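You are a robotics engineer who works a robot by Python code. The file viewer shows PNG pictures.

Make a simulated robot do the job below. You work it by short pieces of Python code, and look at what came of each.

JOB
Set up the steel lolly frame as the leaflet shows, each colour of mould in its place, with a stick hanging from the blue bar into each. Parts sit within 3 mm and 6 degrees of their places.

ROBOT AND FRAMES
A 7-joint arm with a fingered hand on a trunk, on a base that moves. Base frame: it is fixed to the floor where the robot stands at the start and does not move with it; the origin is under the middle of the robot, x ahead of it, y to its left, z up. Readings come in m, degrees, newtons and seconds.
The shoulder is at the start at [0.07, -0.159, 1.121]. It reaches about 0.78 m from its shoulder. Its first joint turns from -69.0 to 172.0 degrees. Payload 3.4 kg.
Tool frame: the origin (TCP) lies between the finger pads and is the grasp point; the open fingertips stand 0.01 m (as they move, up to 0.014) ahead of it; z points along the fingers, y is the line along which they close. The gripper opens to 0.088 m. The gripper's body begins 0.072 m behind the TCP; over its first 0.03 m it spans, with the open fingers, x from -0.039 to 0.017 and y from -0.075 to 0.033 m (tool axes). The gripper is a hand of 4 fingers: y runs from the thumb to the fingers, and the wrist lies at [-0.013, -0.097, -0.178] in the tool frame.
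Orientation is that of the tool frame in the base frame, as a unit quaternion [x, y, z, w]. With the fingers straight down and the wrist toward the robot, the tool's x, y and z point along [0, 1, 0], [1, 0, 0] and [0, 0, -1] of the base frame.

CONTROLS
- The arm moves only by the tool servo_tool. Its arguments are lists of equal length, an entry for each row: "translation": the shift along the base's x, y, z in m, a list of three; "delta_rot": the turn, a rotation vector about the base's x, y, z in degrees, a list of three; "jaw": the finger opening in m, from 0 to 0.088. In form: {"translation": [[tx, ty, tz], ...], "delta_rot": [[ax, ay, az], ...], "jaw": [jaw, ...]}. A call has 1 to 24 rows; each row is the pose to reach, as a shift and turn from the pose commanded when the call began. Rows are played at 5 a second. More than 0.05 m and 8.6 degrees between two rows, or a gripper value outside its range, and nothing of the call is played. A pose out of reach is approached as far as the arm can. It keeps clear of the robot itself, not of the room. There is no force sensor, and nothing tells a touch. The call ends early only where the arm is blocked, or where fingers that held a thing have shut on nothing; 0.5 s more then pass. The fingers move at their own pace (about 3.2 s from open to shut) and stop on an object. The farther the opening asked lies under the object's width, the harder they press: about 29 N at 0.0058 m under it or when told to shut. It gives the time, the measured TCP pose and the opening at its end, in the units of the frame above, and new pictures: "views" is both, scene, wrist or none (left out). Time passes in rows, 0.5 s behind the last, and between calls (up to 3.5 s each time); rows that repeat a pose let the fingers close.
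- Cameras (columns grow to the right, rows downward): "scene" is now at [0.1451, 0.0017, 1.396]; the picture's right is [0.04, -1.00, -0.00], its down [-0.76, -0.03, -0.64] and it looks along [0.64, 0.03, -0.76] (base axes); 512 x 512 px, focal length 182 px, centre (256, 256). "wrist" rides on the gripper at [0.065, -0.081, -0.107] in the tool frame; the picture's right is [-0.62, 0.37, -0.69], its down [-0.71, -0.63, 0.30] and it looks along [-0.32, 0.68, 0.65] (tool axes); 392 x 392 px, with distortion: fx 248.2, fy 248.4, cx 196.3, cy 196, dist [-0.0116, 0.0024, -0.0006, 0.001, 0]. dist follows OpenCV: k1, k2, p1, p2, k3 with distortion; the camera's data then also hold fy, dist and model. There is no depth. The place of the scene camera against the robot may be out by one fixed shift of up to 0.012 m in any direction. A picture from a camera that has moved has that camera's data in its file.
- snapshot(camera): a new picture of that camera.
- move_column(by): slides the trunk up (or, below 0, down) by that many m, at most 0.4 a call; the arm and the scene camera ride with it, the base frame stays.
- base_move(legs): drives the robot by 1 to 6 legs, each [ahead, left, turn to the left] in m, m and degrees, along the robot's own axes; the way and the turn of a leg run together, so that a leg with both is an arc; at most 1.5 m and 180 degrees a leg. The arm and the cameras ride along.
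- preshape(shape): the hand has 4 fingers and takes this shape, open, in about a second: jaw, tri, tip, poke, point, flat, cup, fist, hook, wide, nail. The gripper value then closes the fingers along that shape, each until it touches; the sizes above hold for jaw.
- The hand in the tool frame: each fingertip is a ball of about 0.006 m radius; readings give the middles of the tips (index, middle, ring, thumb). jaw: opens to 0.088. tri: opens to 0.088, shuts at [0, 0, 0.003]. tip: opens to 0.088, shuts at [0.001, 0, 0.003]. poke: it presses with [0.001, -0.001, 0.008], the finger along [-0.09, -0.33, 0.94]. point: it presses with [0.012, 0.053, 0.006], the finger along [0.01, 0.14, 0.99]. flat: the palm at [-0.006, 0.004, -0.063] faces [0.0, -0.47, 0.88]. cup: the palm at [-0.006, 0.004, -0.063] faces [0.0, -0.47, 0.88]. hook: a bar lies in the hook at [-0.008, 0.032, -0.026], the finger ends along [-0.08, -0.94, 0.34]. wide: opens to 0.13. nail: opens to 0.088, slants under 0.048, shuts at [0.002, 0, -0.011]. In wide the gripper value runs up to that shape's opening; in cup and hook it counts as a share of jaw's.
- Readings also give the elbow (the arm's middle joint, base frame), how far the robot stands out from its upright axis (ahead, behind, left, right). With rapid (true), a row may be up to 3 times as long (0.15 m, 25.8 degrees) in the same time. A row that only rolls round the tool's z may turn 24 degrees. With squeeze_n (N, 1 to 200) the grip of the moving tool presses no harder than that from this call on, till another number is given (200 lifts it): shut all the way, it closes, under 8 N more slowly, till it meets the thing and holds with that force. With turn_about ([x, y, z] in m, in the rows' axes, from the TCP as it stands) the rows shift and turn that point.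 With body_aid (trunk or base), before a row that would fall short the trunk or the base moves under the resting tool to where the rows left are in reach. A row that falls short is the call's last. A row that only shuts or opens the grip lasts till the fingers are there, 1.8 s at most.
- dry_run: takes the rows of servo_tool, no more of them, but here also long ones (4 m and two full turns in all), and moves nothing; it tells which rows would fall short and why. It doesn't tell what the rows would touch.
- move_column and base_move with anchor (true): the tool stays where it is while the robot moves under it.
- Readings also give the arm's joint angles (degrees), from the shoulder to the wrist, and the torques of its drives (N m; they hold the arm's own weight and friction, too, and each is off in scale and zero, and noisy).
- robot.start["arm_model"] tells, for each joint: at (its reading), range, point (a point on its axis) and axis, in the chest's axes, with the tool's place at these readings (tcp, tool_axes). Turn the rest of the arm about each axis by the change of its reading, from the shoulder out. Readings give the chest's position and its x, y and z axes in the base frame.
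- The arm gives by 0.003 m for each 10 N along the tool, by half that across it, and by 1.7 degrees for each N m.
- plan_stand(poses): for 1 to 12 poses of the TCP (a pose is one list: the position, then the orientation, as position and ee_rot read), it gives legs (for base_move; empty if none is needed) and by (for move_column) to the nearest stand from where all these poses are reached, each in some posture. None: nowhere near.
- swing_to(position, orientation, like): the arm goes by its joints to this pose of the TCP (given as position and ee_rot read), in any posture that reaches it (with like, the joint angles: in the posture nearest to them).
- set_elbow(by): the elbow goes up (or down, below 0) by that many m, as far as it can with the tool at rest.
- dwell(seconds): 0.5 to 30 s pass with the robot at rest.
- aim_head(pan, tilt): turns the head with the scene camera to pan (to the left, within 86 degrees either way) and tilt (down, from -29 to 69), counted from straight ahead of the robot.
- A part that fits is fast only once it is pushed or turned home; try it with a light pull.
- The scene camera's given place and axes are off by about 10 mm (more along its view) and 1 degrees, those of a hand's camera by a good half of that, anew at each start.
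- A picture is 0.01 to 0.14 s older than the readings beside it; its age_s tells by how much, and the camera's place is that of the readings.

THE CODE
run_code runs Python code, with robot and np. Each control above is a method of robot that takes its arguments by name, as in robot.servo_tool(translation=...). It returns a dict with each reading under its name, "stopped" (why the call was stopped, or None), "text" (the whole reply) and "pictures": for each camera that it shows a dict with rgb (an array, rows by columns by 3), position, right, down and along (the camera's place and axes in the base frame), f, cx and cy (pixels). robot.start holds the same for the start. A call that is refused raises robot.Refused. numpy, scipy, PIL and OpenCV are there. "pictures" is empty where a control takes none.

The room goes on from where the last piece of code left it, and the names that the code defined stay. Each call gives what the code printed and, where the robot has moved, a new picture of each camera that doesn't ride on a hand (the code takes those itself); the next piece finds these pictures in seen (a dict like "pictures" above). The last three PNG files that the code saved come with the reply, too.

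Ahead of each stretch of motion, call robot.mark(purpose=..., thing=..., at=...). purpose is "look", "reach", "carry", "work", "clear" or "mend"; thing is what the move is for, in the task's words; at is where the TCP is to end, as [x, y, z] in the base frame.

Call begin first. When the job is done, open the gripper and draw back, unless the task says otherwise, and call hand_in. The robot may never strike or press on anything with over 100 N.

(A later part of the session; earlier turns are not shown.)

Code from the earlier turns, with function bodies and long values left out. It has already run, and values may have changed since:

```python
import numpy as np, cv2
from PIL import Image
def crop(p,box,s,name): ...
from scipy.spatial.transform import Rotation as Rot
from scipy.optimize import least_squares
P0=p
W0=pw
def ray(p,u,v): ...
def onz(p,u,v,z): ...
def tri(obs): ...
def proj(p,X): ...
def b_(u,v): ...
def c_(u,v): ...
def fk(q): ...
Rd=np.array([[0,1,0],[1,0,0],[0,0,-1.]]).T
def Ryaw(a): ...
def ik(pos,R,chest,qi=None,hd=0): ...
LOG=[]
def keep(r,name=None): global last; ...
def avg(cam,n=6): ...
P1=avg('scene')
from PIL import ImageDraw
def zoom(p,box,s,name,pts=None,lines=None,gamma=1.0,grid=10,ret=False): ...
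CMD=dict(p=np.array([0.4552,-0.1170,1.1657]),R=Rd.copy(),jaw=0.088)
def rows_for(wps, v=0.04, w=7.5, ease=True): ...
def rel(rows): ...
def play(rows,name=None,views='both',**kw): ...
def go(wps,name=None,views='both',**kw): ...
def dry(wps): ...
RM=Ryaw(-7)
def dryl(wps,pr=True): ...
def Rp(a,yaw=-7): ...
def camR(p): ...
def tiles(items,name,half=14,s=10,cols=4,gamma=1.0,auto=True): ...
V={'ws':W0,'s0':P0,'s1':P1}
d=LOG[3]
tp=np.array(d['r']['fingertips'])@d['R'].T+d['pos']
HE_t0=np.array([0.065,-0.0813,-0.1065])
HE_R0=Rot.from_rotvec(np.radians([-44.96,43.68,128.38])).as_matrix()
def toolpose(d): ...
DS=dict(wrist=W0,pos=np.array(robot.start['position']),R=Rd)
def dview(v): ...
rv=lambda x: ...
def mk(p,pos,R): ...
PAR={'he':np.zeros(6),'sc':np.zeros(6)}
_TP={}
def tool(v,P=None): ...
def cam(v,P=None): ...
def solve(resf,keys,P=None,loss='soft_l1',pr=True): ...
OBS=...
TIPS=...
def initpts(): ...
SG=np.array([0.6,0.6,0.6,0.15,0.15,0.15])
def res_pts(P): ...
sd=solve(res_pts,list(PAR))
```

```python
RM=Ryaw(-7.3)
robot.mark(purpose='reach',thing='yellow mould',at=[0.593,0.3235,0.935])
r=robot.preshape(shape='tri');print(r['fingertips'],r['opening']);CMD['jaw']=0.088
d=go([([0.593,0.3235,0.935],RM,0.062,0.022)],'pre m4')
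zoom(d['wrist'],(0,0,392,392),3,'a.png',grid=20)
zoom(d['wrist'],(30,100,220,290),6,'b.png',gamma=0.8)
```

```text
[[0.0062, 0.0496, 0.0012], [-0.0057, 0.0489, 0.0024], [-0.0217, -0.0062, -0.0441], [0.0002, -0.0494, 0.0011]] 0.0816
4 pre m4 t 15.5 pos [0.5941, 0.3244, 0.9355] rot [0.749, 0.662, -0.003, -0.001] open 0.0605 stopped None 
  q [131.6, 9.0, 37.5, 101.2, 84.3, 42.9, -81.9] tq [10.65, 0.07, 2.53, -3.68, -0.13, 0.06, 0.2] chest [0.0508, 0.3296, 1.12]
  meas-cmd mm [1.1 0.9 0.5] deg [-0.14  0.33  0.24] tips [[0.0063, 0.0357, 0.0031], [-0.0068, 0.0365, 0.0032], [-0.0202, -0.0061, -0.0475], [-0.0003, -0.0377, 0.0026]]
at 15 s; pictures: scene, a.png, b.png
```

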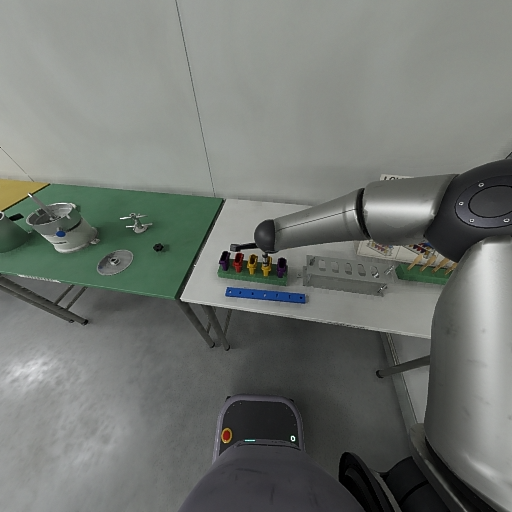

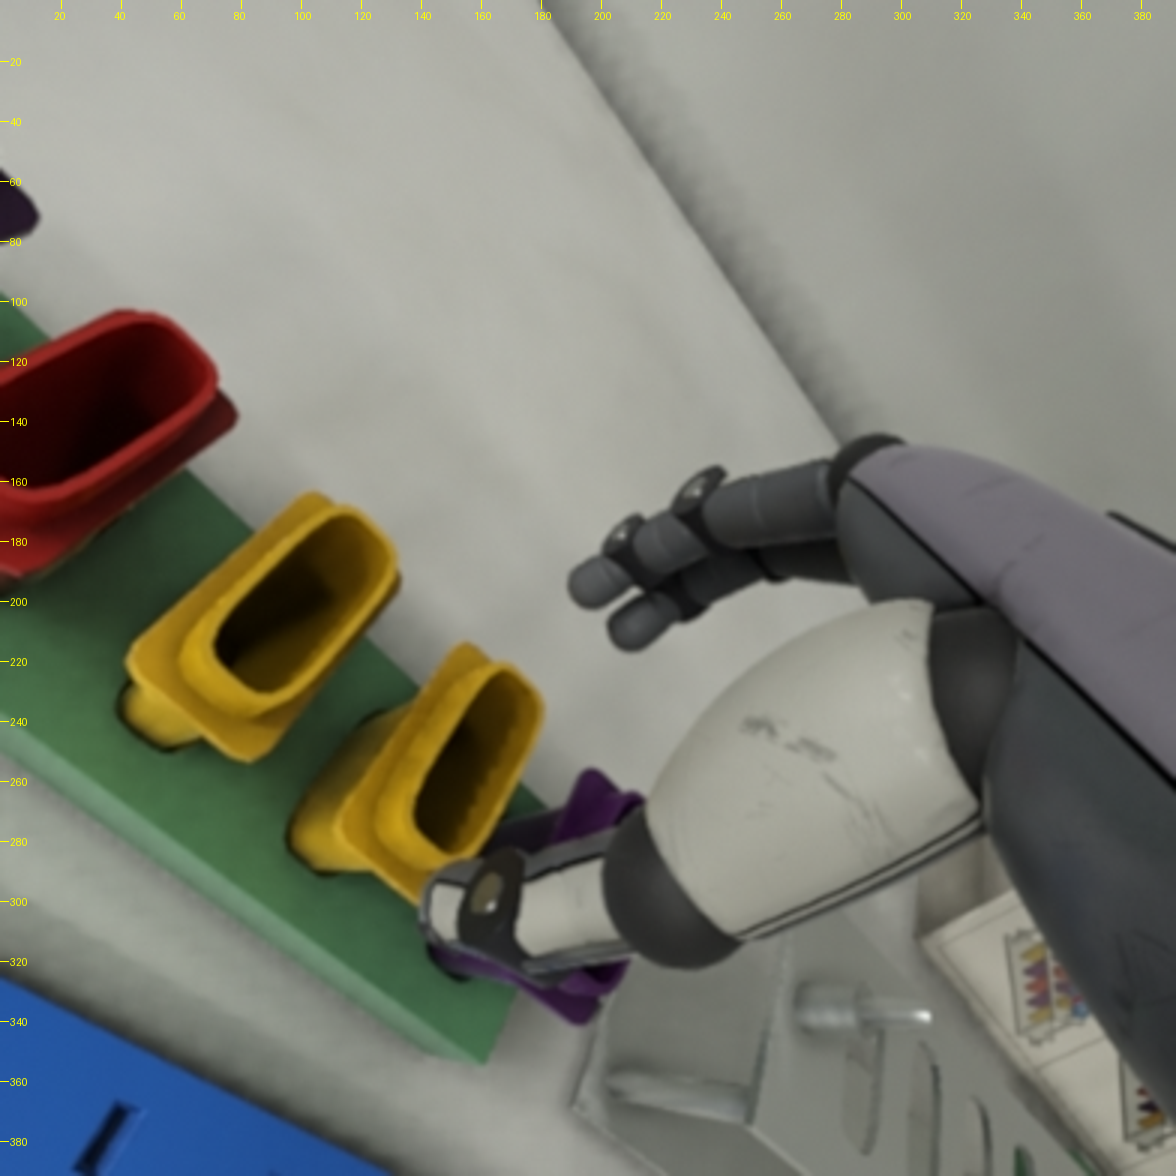

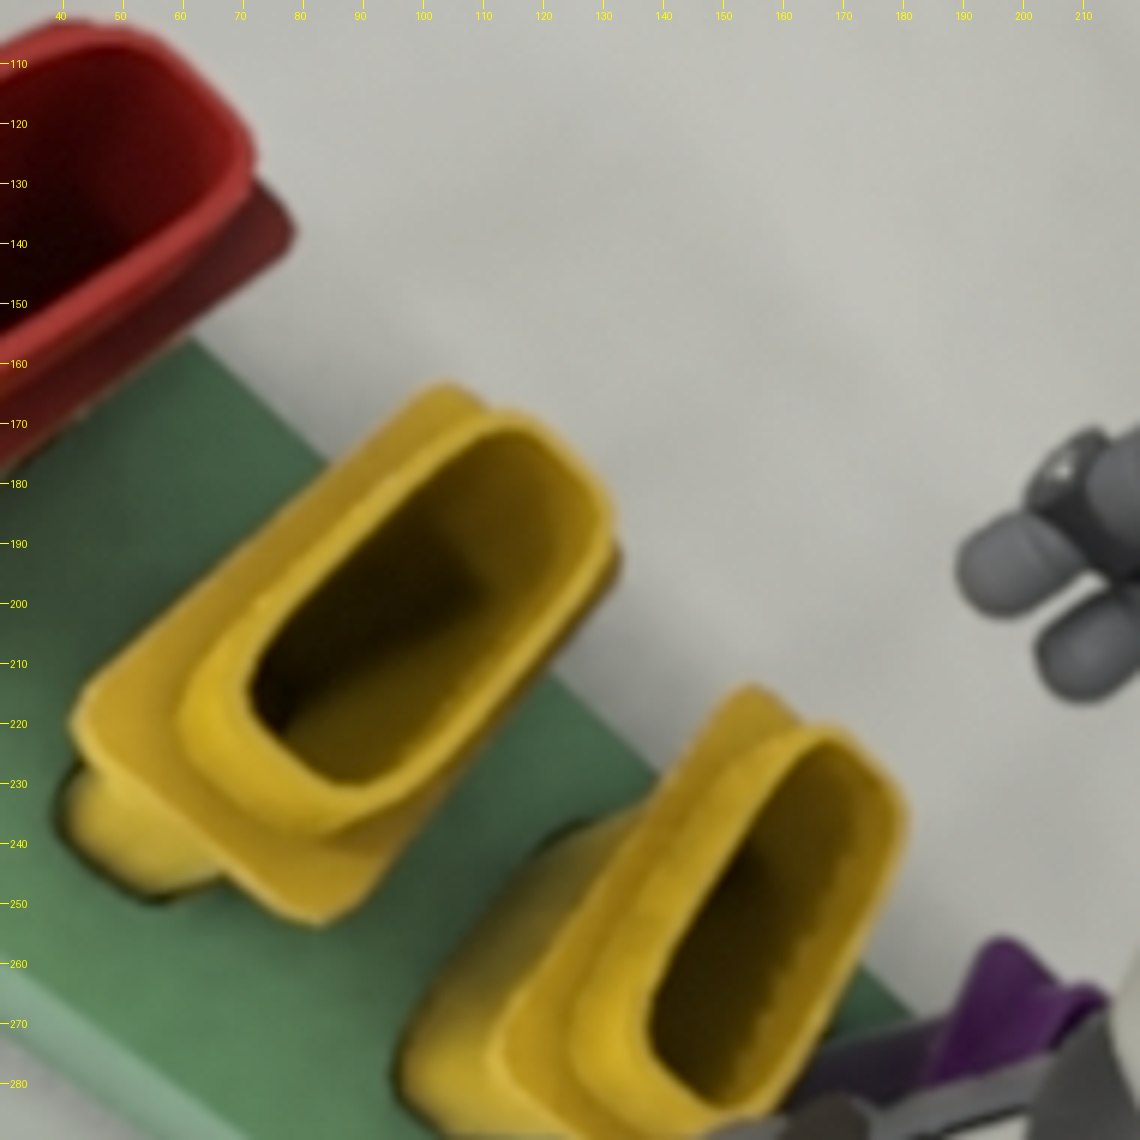

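```python
from scipy.ndimage import map_coordinates, gaussian_filter1d
TT=np.linspace(0,2*np.pi,49)[:-1]
def sup(a,b,n,z=0,t=TT):
    c,s=np.cos(t),np.sin(t);r=(abs(c)**n+abs(s)**n)**(-1/n)
    return np.stack([a*r*c,b*r*s,np.full_like(t,z)],1)
def place(pose,X): return (X@(rv([pose[4],pose[5],0])@rv([0,0,pose[3]])).T+pose[:3])/1000 if len(pose)>4 else (X@rv([0,0,pose[3]]).T+pose[:3])/1000
def seg(a,b,n=20): return np.linspace(np.array(a,float),np.array(b,float),n)
PAR['rim']=np.array([20.5,9.5,4.]);PAR['rimo']=np.array([22.5,11.5]);PAR['fl']=np.array([27.,15.5,8.]);PAR['hole']=np.array([23.,12.,4.]);PAR['F']=np.array([579.,52,894,-7.3]);PAR['Fd']=np.array([42.,39.,136.])
for i in range(1,6): PAR['M%d'%i]=np.r_[PAR['Xm%d'%i],-7.3,0,0]
def curve(n,P):
    k=n[0]
    if k=='rim': return place(P[n[1]],sup(*P['rim']))
    if k=='rimo': return place(P[n[1]],sup(*P['rimo'],P['rim'][2]))
    if k=='fl': return place(P[n[1]],sup(P['fl'][0],P['fl'][1],14,-P['fl'][2]))
    if k=='hole': return place(P['F'],sup(*P['hole'])+[0,(3-n[1])*P['Fd'][0],0])
    if k=='edge':
        _,a,b=P['Fd'];return place(P['F'],{'B':seg([a,-b+3,0],[a,b-3,0],30),'F':seg([-a,b-3,0],[-a,-b+3,0],30),'L':seg([a-3,b,0],[-a+3,b,0],12),'R':seg([-a+3,-b,0],[a-3,-b,0],12)}[n[1]])
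    return CURVES[k](n,P)
CURVES={}
def over(v,names,box,s,name,P=None,gamma=0.8,pts=None,ret=False):
    P=P or PAR;c=cam(v,P);return zoom(c,box,s,name,lines=[proj(c,curve(n,P)) for n in names],gamma=gamma,pts=None if pts is None else proj(c,pts),ret=ret)
V['w4']=LOG[4]['wrist']
OBS+=[('w4','m3',102.3,198.7),('w4','m4',158.5,251.5),('w4','leafBL',305.5,313),('w4','topFL',249.5,374),('w4','b4',34.5,379.5),('w4','mblkFR',161.3,354),('w3','mblkFR',122,292.5)]
TIPS+=[(np.array(LOG[4]['r']['fingertips'][i]),uv,s) for i,uv,s in [(0,(196.7,194.3),0.9),(1,(209.8,208.6),0.9)]]
initpts()
sd=solve(res_pts,[k for k in PAR if k[0] in 'Xd' or k in('he','sc')])
for i in range(1,6): PAR['M%d'%i]=np.r_[PAR['Xm%d'%i],-7.3,0,0];print(PAR['M%d'%i])
print(PAR['he'],PAR['XH3']);PAR['F'][:3]=np.mean([PAR['XH%d'%i] for i in range(1,6)],0)
over('w4',[(k,m) for k in('rim','rimo','fl') for m in('M2','M3','M4')],(0,90,220,310),5,'a.png')
FR=[('hole',i) for i in range(1,6)]+[('edge',k) for k in 'BFLR']
over('w1',FR,(0,80,220,320),5,'b.png');over('w2',FR,(40,240,270,392),5,'c.png')
```

```text
rms 5.148395273260137
[613.34   472.8161 901.9302  -7.3      0.       0.    ]
[606.6624 422.1941 903.4409  -7.3      0.       0.    ]
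[597.3414 371.9631 908.3465  -7.3      0.       0.    ]
[592.6454 321.97   906.0846  -7.3      0.       0.    ]
[587.0446 272.3214 906.2465  -7.3      0.       0.    ]
[-3.6028  1.3204  0.4888 -0.1667  0.1691  0.8711] [580.64    51.7507 892.735 ]
at 15 s; pictures: a.png, b.png, c.png
```

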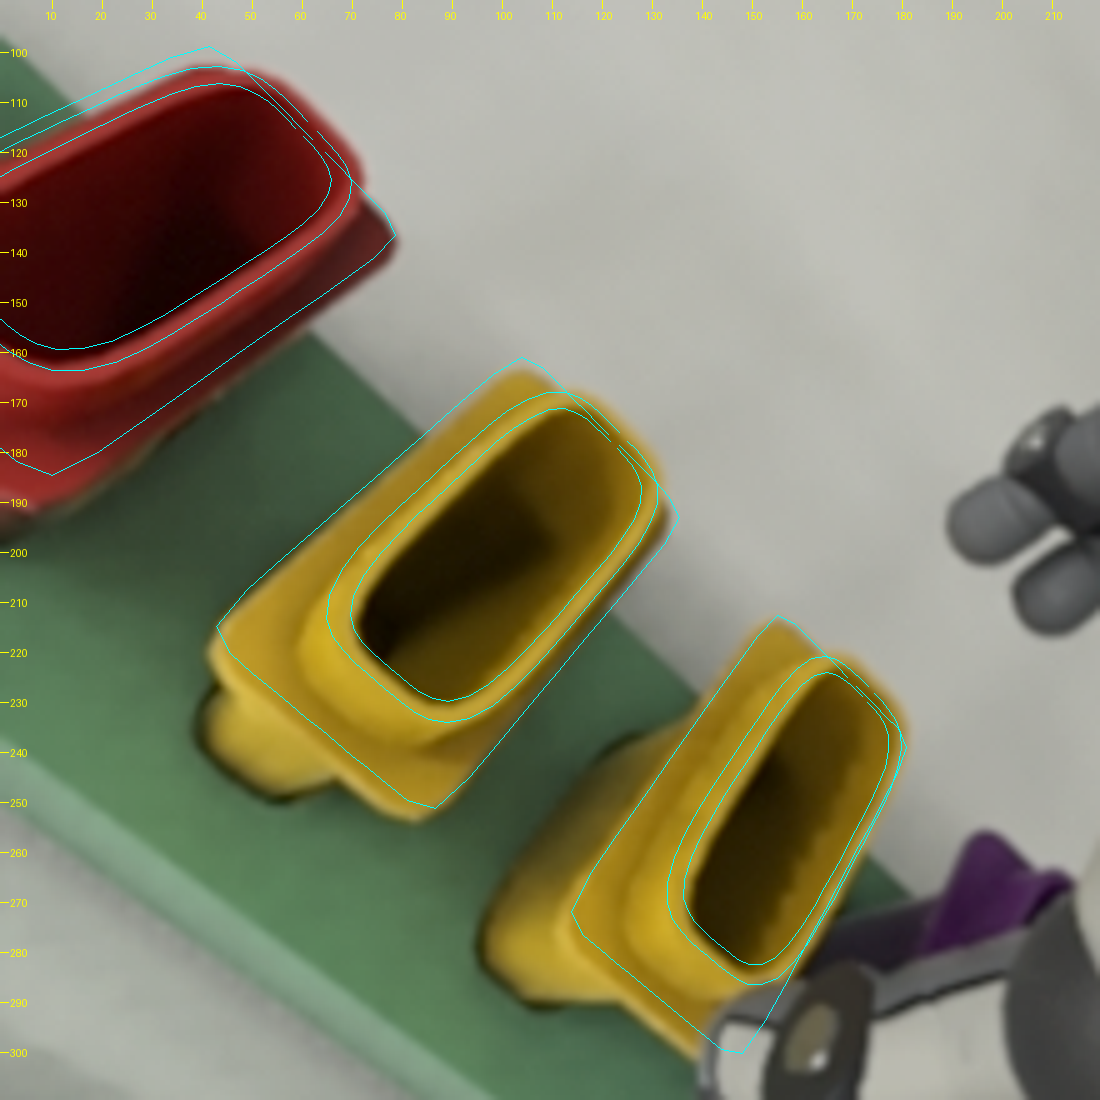

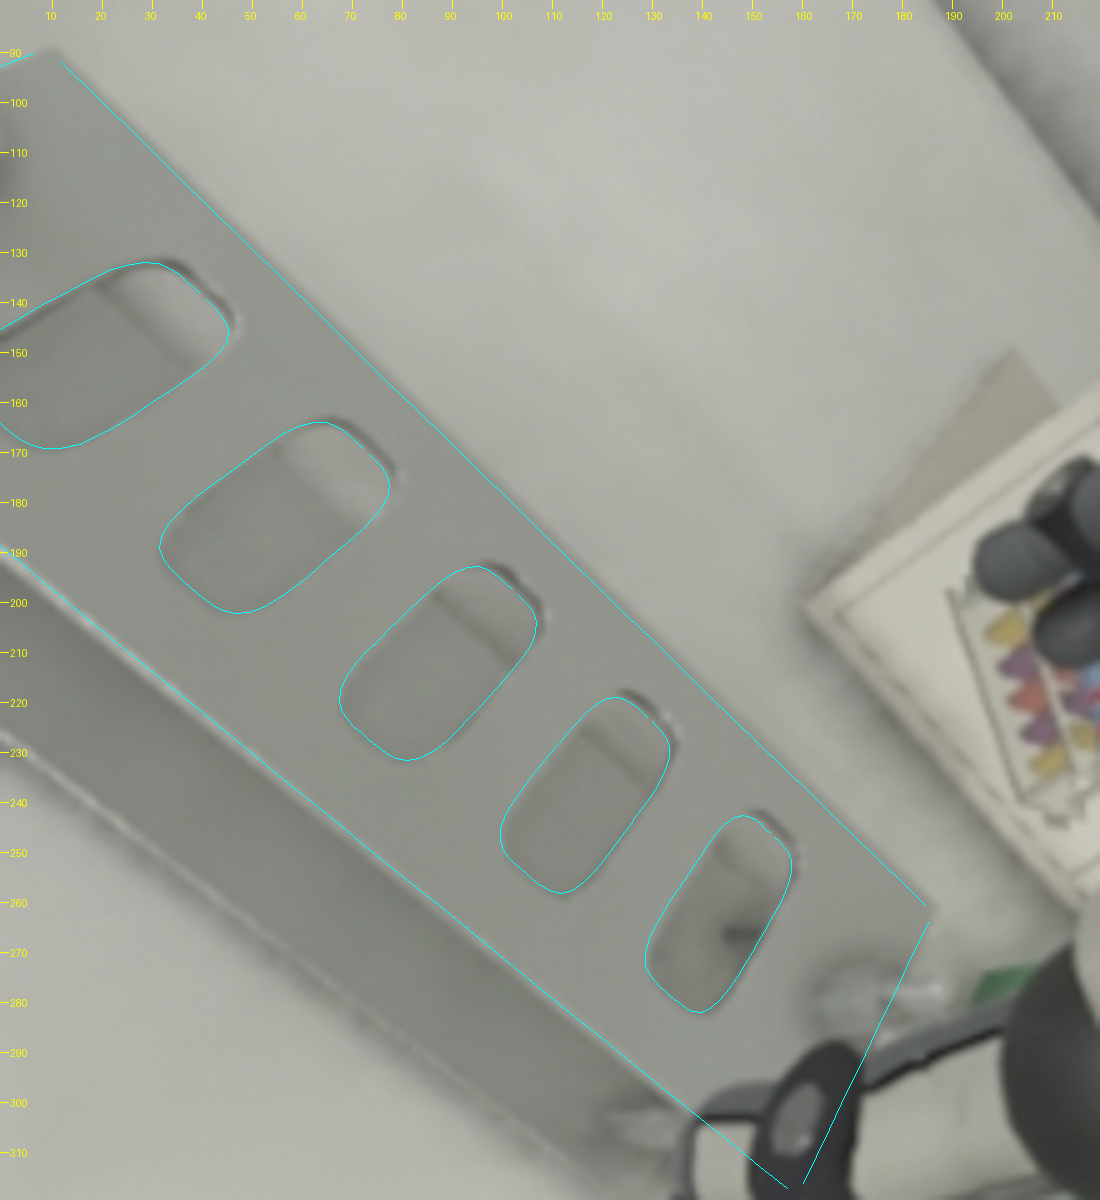

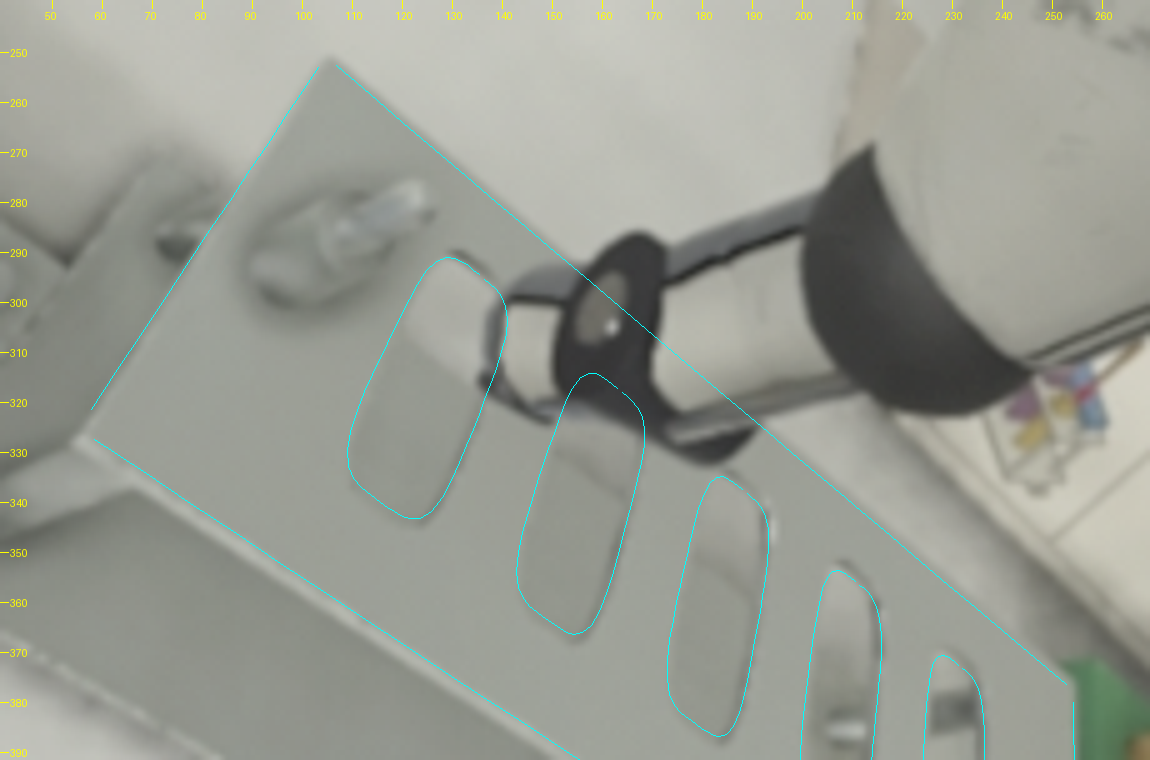

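```python
for o in list(OBS):
    v,n,u,w=o
    if 'X'+n in PAR:
        e=proj(cam(v),PAR['X'+n]/1000)[0]-[u,w]
        if np.linalg.norm(e)>1.5: print(o,e)
        if np.linalg.norm(e)>6: OBS.remove(o)
def handmask(p):
    # rough polygon for thumb and palm
    m=np.zeros((392,392),np.uint8)
    cv2.fillPoly(m,[np.array([(130,290),(150,279),(170,278),(198,272),(225,220),(185,205),(185,180),(235,150),(300,140),(392,170),(392,392),(330,392),(325,280),(240,326),(180,338),(130,330)])],1)
    return m
HM=handmask(None)
def measure(v,n,pol,idx=None,rng=3,thr=2,P=None,mask=HM,feat='gray'):
    P=P or PAR;c=cam(v,P);uv=proj(c,curve(n,P));a=c['rgb'].astype(float)
    g={'gray':lambda:a.mean(2),'max':lambda:a.max(2),'sat':lambda:100*(a.max(2)-a.min(2))/(a.max(2)+15),'min':lambda:a.min(2),'blue':lambda:a[...,2]-a[...,0],'r':lambda:a[...,0],'b':lambda:a[...,2],'tan':lambda:a[...,0]-a[...,2]}[feat]()
    t=np.gradient(uv,axis=0);t/=np.linalg.norm(t,axis=1)[:,None];nr=np.stack([-t[:,1],t[:,0]],1)
    s=np.arange(-rng-1,rng+1.01,0.1);out=[]
    for i in (range(len(uv)) if idx is None else idx):
        u,w=uv[i]
        if not(rng+1<u<g.shape[1]-rng-2 and rng+1<w<g.shape[0]-rng-2) or (mask is not None and mask[int(w),int(u)]): continue
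        pr=np.mean([map_coordinates(g,[w+s*nr[i,1]+k*t[i,1],u+s*nr[i,0]+k*t[i,0]],order=1) for k in(-0.8,0,0.8)],0)
        dg=gaussian_filter1d(pr,5,order=1)*10;dg=abs(dg) if pol==0 else dg*pol;j=np.argmax(dg[10:-10])+10
        if dg[j]>thr and 10<j<len(s)-11: out.append((i,*(uv[i]+s[j]*nr[i]),*nr[i]))
    return (v,n,np.array(out).reshape(-1,5))
def res_edges(P,E,sig=0.8):
    C={v:cam(v,P) for v in set(e[0] for e in E)};CV={n:curve(n,P) for n in set(e[1] for e in E)}
    return np.concatenate([((proj(C[v],CV[n][m[:,0].astype(int)])-m[:,1:3])*m[:,3:]).sum(1)/sig for v,n,m in E if len(m)])
SPEC=[]
for v in('w3','w4'):
    for m in ('M2','M3','M4')+(('M5',) if v=='w3' else ()):
        SPEC.append((v,('rim',m),1,dict(feat='max',thr=4)));SPEC.append((v,('rimo',m),1,dict(feat='min',idx=[45,46,47,0,1,2,3])))
for v in('w0','w1','w2'):
    SPEC.append((v,('edge','B'),1,{}))
    for i in range(1,6): SPEC.append((v,('hole',i),1,dict(idx=range(15,35),rng=2,thr=1.2)))
SPEC.append(('w2',('edge','L'),1,dict(idx=range(0,4))));SPEC.append(('w2',('edge','L'),-1,dict(idx=range(6,12))))
OBS=[o for o in OBS if not(o[1][0]=='H' and o[0][0]=='w')]
def prior_m(P):
    r=[]
    for i in range(1,6): m=P['M%d'%i];r+=[m[4]/1.5,m[5]/1.5,(m[3]+7)/5,(m[2]-P['M4'][2])/0.2]+list((m[:3]-P['Xm%d'%i])/1.0)
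    F=P['F'];pt,a,b=P['Fd']
    for n,X in [('topBL',[a,b,0]),('topBR',[a,-b,0]),('topFL',[-a,b,0])]+[('H%d'%i,[0,(3-i)*pt,0]) for i in range(1,6)]:
        r+=list((place(F,np.array(X))*1000-P['X'+n])/0.5)
    return np.array(r)
import time;t0=time.time()
for it in range(2):
    E=[measure(v,n,pol,**kw) for v,n,pol,kw in SPEC]
    sd=solve(lambda P:np.r_[res_pts(P),res_edges(P,E),prior_m(P)],[k for k in PAR if k!='fl'])
print(time.time()-t0,[len(e[2]) for e in E])
for k in sorted(sd):
    print(k,PAR[k].round(2),sd[k].round(2))
PAR['fl']=np.array([27.,15.3,10.])
over('w4',[(k,m) for k in('rim','rimo','fl') for m in('M2','M3','M4')],(0,90,220,310),5,'a.png')
over('w1',FR,(0,80,220,320),5,'b.png');over('w4',FR,(190,270,392,392),5,'c.png')
```

```text
('s0', 'topBL', 214.08333333333334, 242.66666666666666) [ 1.9501 -0.2322]
('w3', 'b4', 59.8, 321.8) [ -4.1408 -10.9126]
('s1', 'b4', 276.5, 295) [-1.5237  0.239 ]
('w4', 'b4', 34.5, 379.5) [44.6812  0.9175]
rms 0.45792591147038314
rms 0.45152741294299303
19.425754070281982 [29, 7, 48, 7, 47, 7, 48, 7, 34, 7, 48, 7, 43, 7, 24, 0, 0, 9, 20, 20, 30, 7, 20, 20, 20, 20, 15, 19, 20, 18, 2, 0, 4, 6]
F [580.1   51.31 894.11  -7.05] [1.44 1.02 1.19 0.17]
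Fd [ 42.11  39.82 136.48] [0.12 0.36 0.4 ]
M1 [610.16 470.42 906.99  -7.    -0.     0.  ] [2.48 2.05 1.58 5.   1.5  1.5 ]
M2 [605.76 420.77 907.01  -6.97  -0.69  -1.12] [1.46 1.06 1.58 0.69 1.2  1.05]
M3 [599.32 371.15 907.    -7.03  -0.17   0.89] [1.38 0.97 1.58 0.43 1.27 0.82]
M4 [593.18 321.49 907.    -7.37   0.5    0.98] [1.34 1.02 1.57 0.59 1.09 0.81]
M5 [587.37 271.01 907.05  -6.37  -3.31  -0.28] [1.34 1.15 1.57 0.98 1.97 0.97]
XH1 [590.49 134.78 894.17] [1.44 1.09 1.28]
XH2 [585.28  93.2  894.13] [1.47 1.09 1.28]
XH3 [580.03  51.38 894.07] [1.51 1.11 1.28]
XH4 [574.99   9.58 894.12] [1.56 1.15 1.28]
XH5 [569.83 -32.28 894.19] [1.62 1.19 1.29]
Xb3 [508.02 327.24 831.96] [1.44 1.15 2.5 ]
Xb4 [504.28 285.46 833.16] [2.59 1.6  3.85]
Xb5 [502.64 243.56 831.39] [1.48 1.28 2.12]
Xb6 [500.26 205.88 830.15] [1.52 1.37 2.05]
Xflap [894.18 -76.56 822.58] [5.67 3.53 4.48]
XleafBL [704.68 -43.67 824.19] [2.07 1.48 2.04]
XleafTL [ 850.62  -69.81 1085.97] [3.08 1.61 2.  ]
Xm1 [610.16 470.42 906.82] [2.27 1.79 1.85]
Xm2 [605.39 420.87 906.72] [1.69 1.29 1.83]
Xm3 [598.67 371.64 906.76] [1.47 1.02 1.75]
Xm4 [592.71 321.9  906.28] [1.39 1.06 1.66]
Xm5 [586.81 271.82 906.69] [1.43 1.17 1.66]
XmblkFR [548.92 250.66 848.76] [1.46 2.08 3.17]
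XscrewL [597.98 199.   828.57] [2.01 1.51 3.29]
XtabB [612.6  205.68 822.01] [2.13 1.57 3.44]
XtabF [587.17 209.92 825.62] [1.87 1.47 3.22]
XtopBL [636.4  181.8  894.06] [1.42 1.02 1.25]
XtopBR [602.82 -88.84 894.09] [1.68 1.25 1.27]
XtopFL [557.27 191.42 893.81] [1.31 1.02 1.24]
ds0 [ 0.3  -0.21 -0.08 -0.03 -0.07  0.05] [1.66 1.67 1.59 0.21 0.2  0.19]
ds1 [-0.07  0.01  0.04  0.01  0.01  0.  ] [0.6  0.59 0.59 0.14 0.14 0.14]
dw0 [ 0.13 -0.26 -0.06 -0.06 -0.01 -0.08] [0.55 0.57 0.57 0.13 0.12 0.12]
dw1 [ 0.07  0.22 -0.18  0.06 -0.01 -0.01] [0.46 0.47 0.51 0.12 0.12 0.11]
dw2 [ 0.06 -0.11  0.19 -0.07 -0.05 -0.02] [0.45 0.46 0.52 0.12 0.13 0.11]
dw3 [-0.09  0.26 -0.19  0.12 -0.01  0.07] [0.43 0.43 0.47 0.12 0.13 0.11]
dw4 [-0.2  -0.14  0.25 -0.01  0.06 -0.05] [0.46 0.46 0.48 0.12 0.14 0.12]
he [-3.52  1.34  0.21 -0.22  0.11  0.85] [0.84 1.27 1.27 0.24 0.19 0.13]
hole [25.09 11.85  3.79] [0.35 0.15 0.21]
rim [22.35  8.98  3.62] [0.25 0.09 0.13]
rimo [23.09 12.01] [0.29 2.82]
sc [-8.56 -3.47 15.1   0.12  0.04  0.36] [2.52 3.72 2.5  0.36 0.24 0.23]
at 15 s; pictures: a.png, b.png, c.png
```

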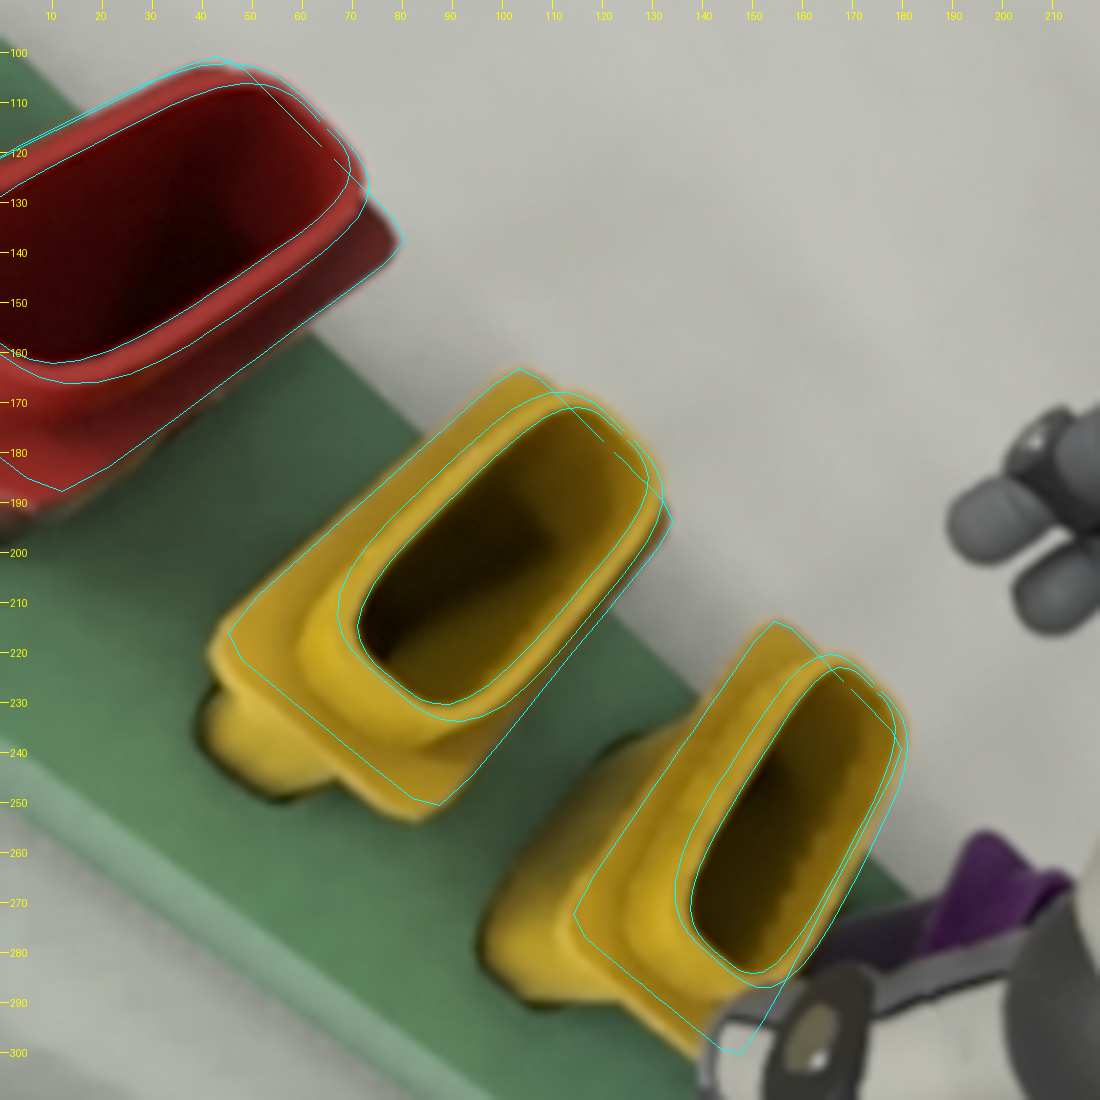

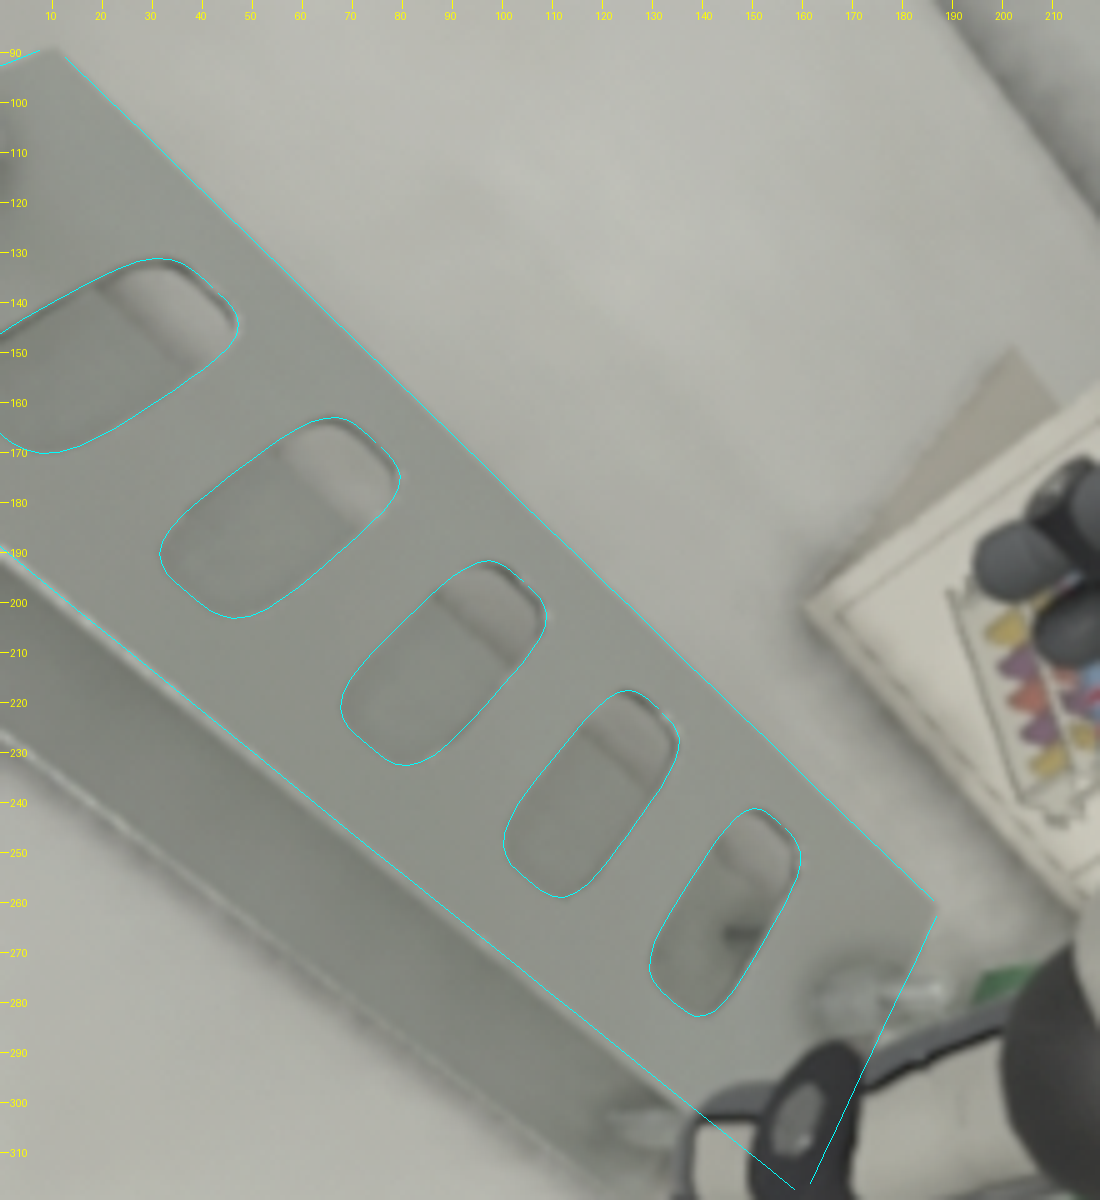

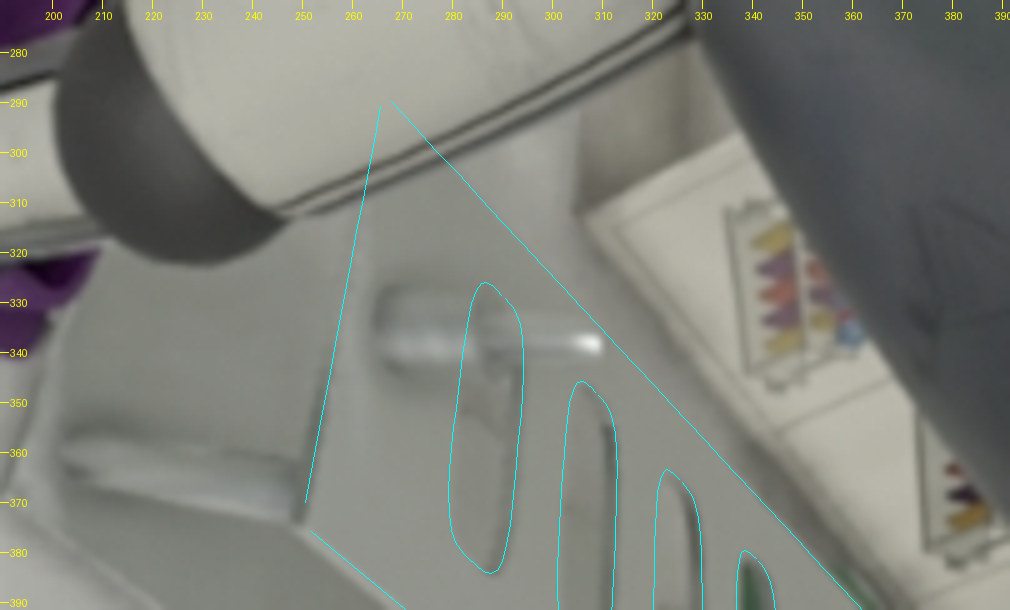

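```python
print(tool('w4')[0]-CMD['p'],tool('w3')[0]-LOG[3]['cmd']['p'])
RM=Ryaw(-7.2)
g=np.array([0.5922,0.3213,0.9063])
robot.mark(purpose='reach',thing='yellow mould',at=list(g))
rows=rows_for([(g,RM,0.060,0.012)])+[(g,RM,0.060),(g,RM,0.036),(g,RM,0.036)]
d=play(rows,'grip m4',squeeze_n=10)
over('w5',[('rim','M4'),('rim','M3')],(60,140,280,360),5,'a.png')
zoom(d['scene'],(215,210,315,300),10,'b.png',gamma=0.7)
```

```text
[0.0007 0.0009 0.0008] [0.0008 0.0008 0.0004]
5 grip m4 t 18.7 pos [0.5933, 0.3229, 0.907] rot [0.749, 0.662, -0.003, -0.001] open 0.0397 stopped None 
  q [128.6, 7.8, 35.5, 101.5, 79.0, 41.2, -76.4] tq [10.78, 0.27, 2.58, -3.8, -0.1, 0.1, 0.14] chest [0.0508, 0.3296, 1.12]
  meas-cmd mm [1.1 1.6 0.7] deg [-0.14  0.33  0.14] tips [[0.0088, 0.026, 0.0027], [-0.0061, 0.0261, 0.0034], [-0.0213, -0.0056, -0.0522], [0.0, -0.0278, 0.0031]]
at 19 s; pictures: scene, a.png, b.png
```

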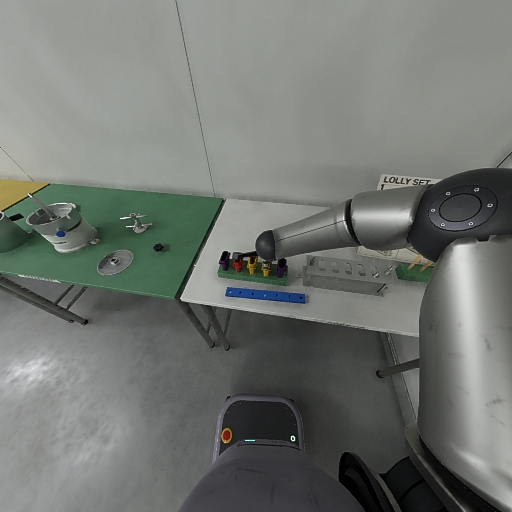

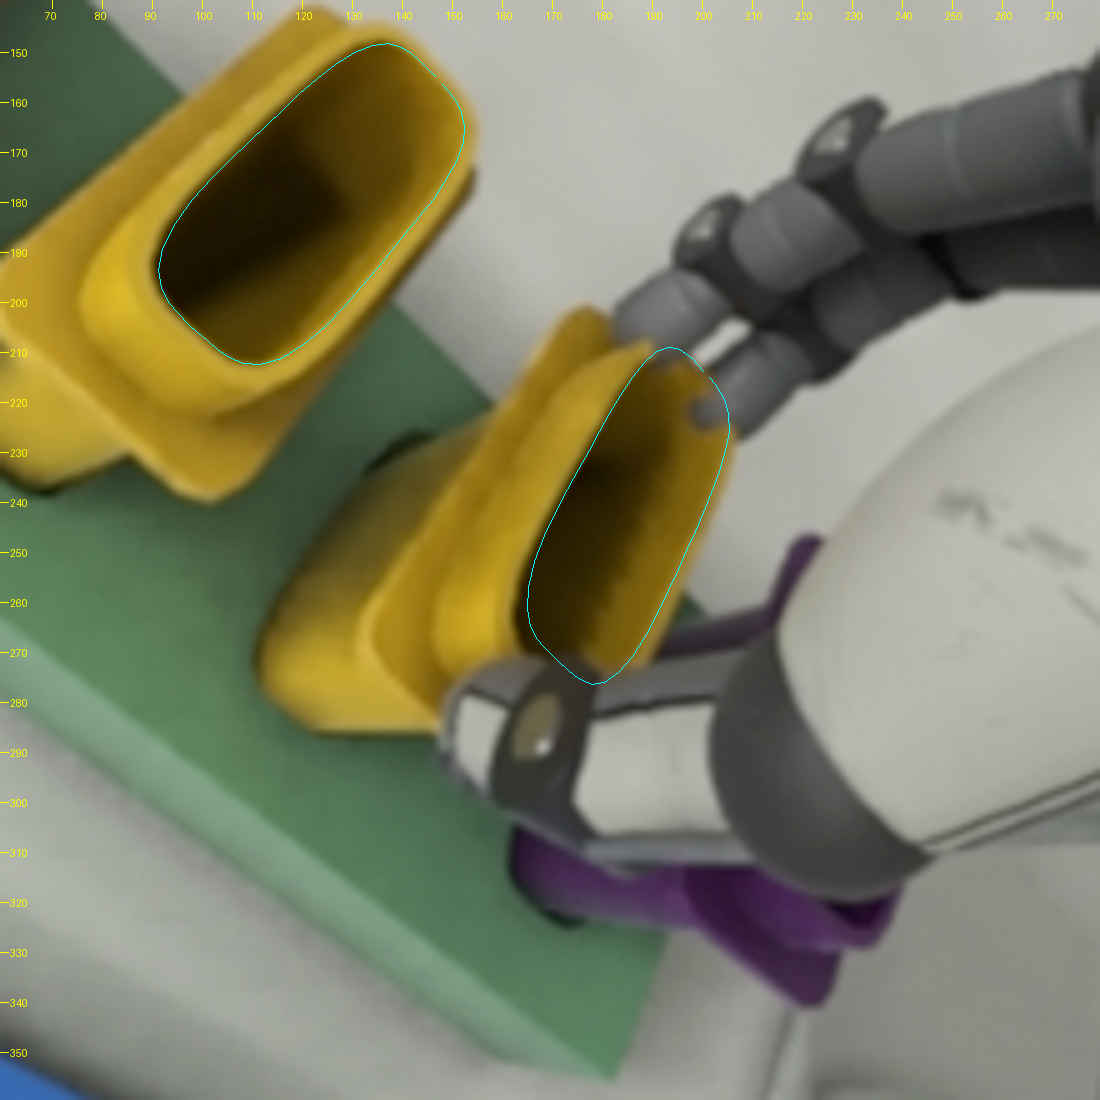

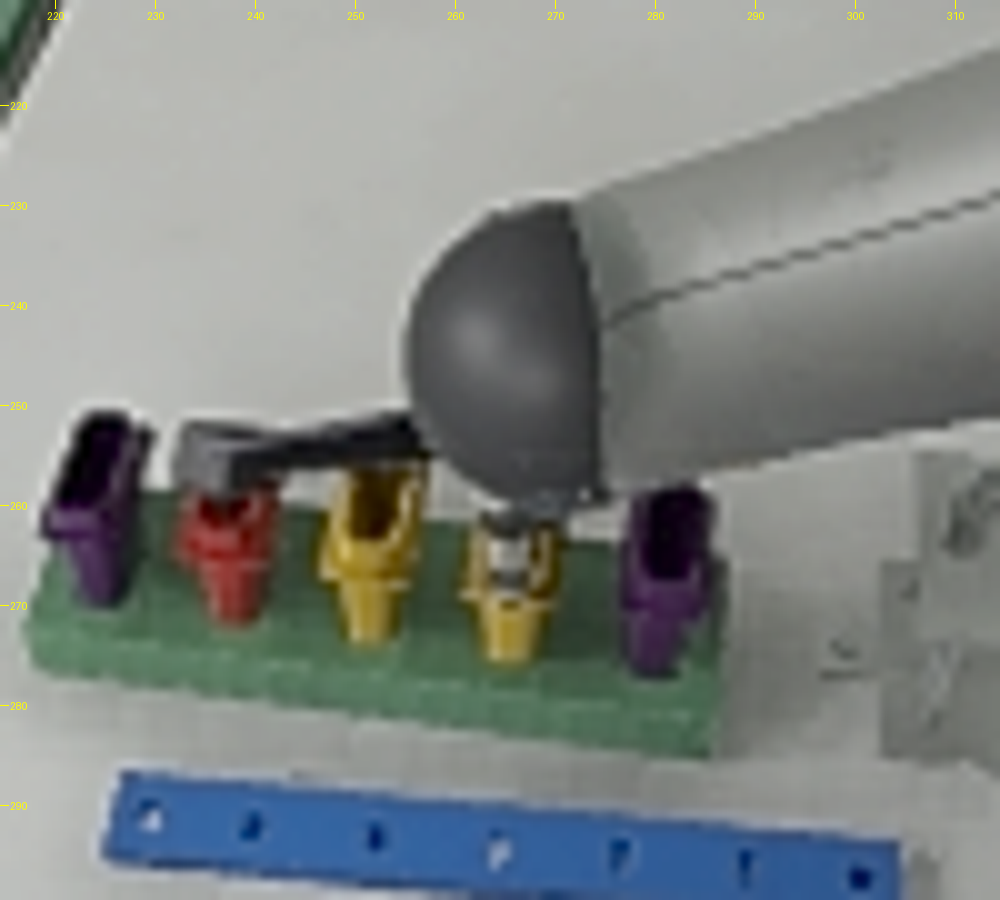

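```python
def Hpos(i,z=0): return place(PAR['F'],np.array([0,(3-i)*PAR['Fd'][0],z]))
print([Hpos(i) for i in range(1,6)])
dryl([([0.592,0.321,1.0],RM),([0.59,0.25,1.025],RM),([0.585,0.12,1.025],RM),([0.57,-0.032,0.99],RM),([0.57,-0.032,0.905],RM),([0.57,-0.032,0.96],RM),([0.587,0.271,0.96],RM),([0.587,0.271,0.906],RM),([0.61,0.47,0.906],RM),([0.61,0.47,1.0],RM)])
robot.mark(purpose='carry',thing='yellow mould',at=list(Hpos(5,12)))
d=go([(g+[0,0,0.03],RM,None,0.012),(g+[0,0,0.095],RM,None,0.03)],'lift m4')
zoom(d['wrist'],(0,120,280,392),4,'a.png',gamma=0.8)
zoom(d['scene'],(215,190,325,300),9,'b.png',gamma=0.7)
```

```text
[array([0.5904, 0.1349, 0.8941]), array([0.5853, 0.0931, 0.8941]), array([0.5801, 0.0513, 0.8941]), array([0.5749, 0.0095, 0.8941]), array([ 0.5698, -0.0323,  0.8941])]
every row is in reach
6 lift m4 t 20.8 pos [0.5932, 0.3239, 1.0009] rot [0.75, 0.662, -0.004, -0.002] open 0.0397 stopped None 
  q [137.9, 13.0, 42.0, 100.3, 94.4, 48.2, -93.5] tq [10.55, 0.71, 2.98, -4.46, -0.08, 0.03, 0.11] chest [0.0507, 0.3296, 1.12]
  meas-cmd mm [ 1.   2.6 -0.4] deg [-0.13  0.5   0.07] tips [[0.0065, 0.0268, 0.0029], [-0.0061, 0.0261, 0.0034], [-0.0212, -0.0041, -0.0555], [0.0, -0.0278, 0.0031]]
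at 21 s; pictures: scene, a.png, b.png
```

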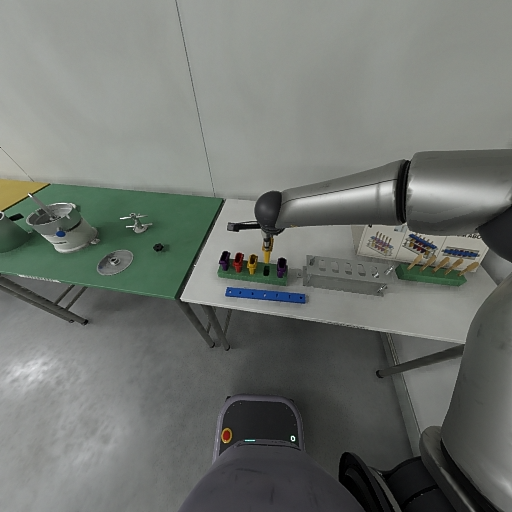

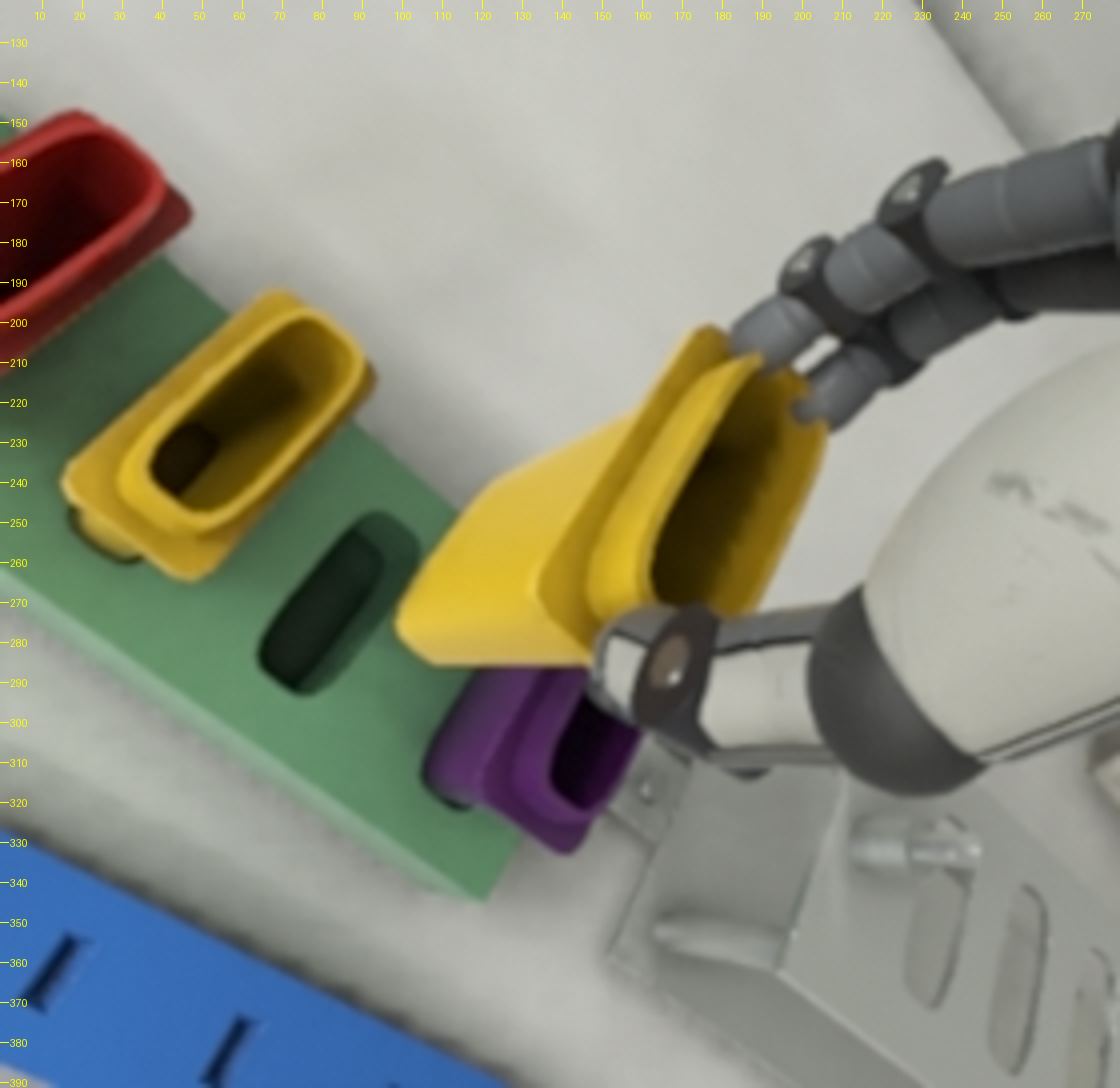

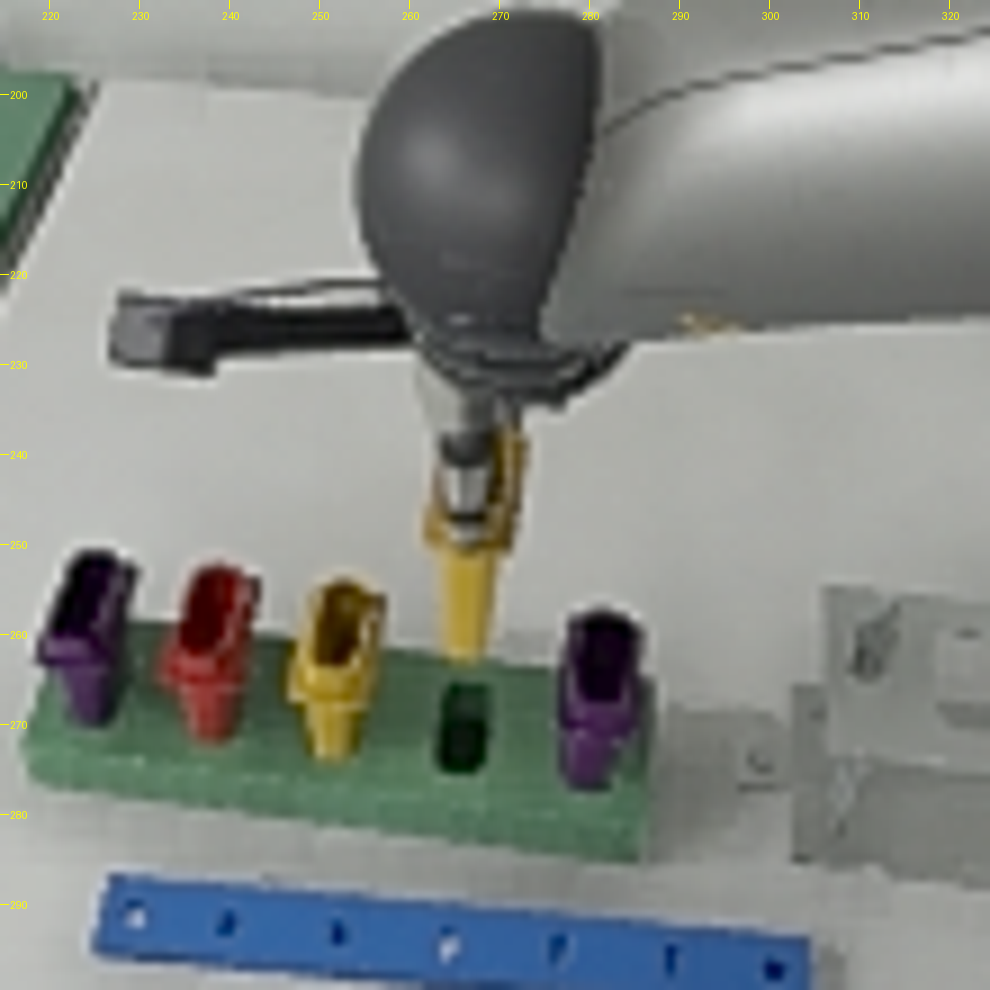

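```python
print('pin top',tri([(cam('w4'),308,337),(cam('w2'),122.5,279),(cam('w6'),243,332)]))
print('post top',tri([(cam('w4'),286,336),(cam('w2'),110,286.5),(cam('w6'),228,331.5)]))
h=Hpos(5)
d=go([([0.592,0.26,1.026],RM,None),([0.587,0.12,1.026],RM,None,0.048),(h+[0,0.03,0.11],RM,None,0.045),(h+[0,-0.001,0.085],RM,None,0.02)],'above H5')
over('w7',FR,(0,120,280,392),4,'a.png')
zoom(d['scene'],(290,190,420,300),8,'b.png',gamma=0.7)
```

```text
pin top (array([0.594 , 0.1739, 0.9339]), [np.float64(0.0006265849736055858), np.float64(0.00039442373213949224), np.float64(0.0003205899647824021)])
post top (array([0.5946, 0.1718, 0.9129]), [np.float64(0.00034450289293907755), np.float64(0.00042586161757036484), np.float64(0.0007588467253815111)])
7 above H5 t 23.6 pos [0.5698, -0.0315, 0.9793] rot [0.75, 0.661, -0.002, -0.002] open 0.0394 stopped None 
  q [157.4, 67.0, 14.3, 100.8, 89.5, 44.1, -146.5] tq [6.92, -10.27, 4.46, -2.89, -0.05, -0.47, 0.22] chest [0.0501, 0.3294, 1.1198]
  meas-cmd mm [0.  1.8 0.2] deg [ 0.02  0.32 -0.02] tips [[0.0065, 0.0268, 0.0029], [-0.0071, 0.026, 0.0031], [-0.0211, -0.0024, -0.0564], [0.0001, -0.0286, 0.0023]]
at 24 s; pictures: scene, a.png, b.png
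```

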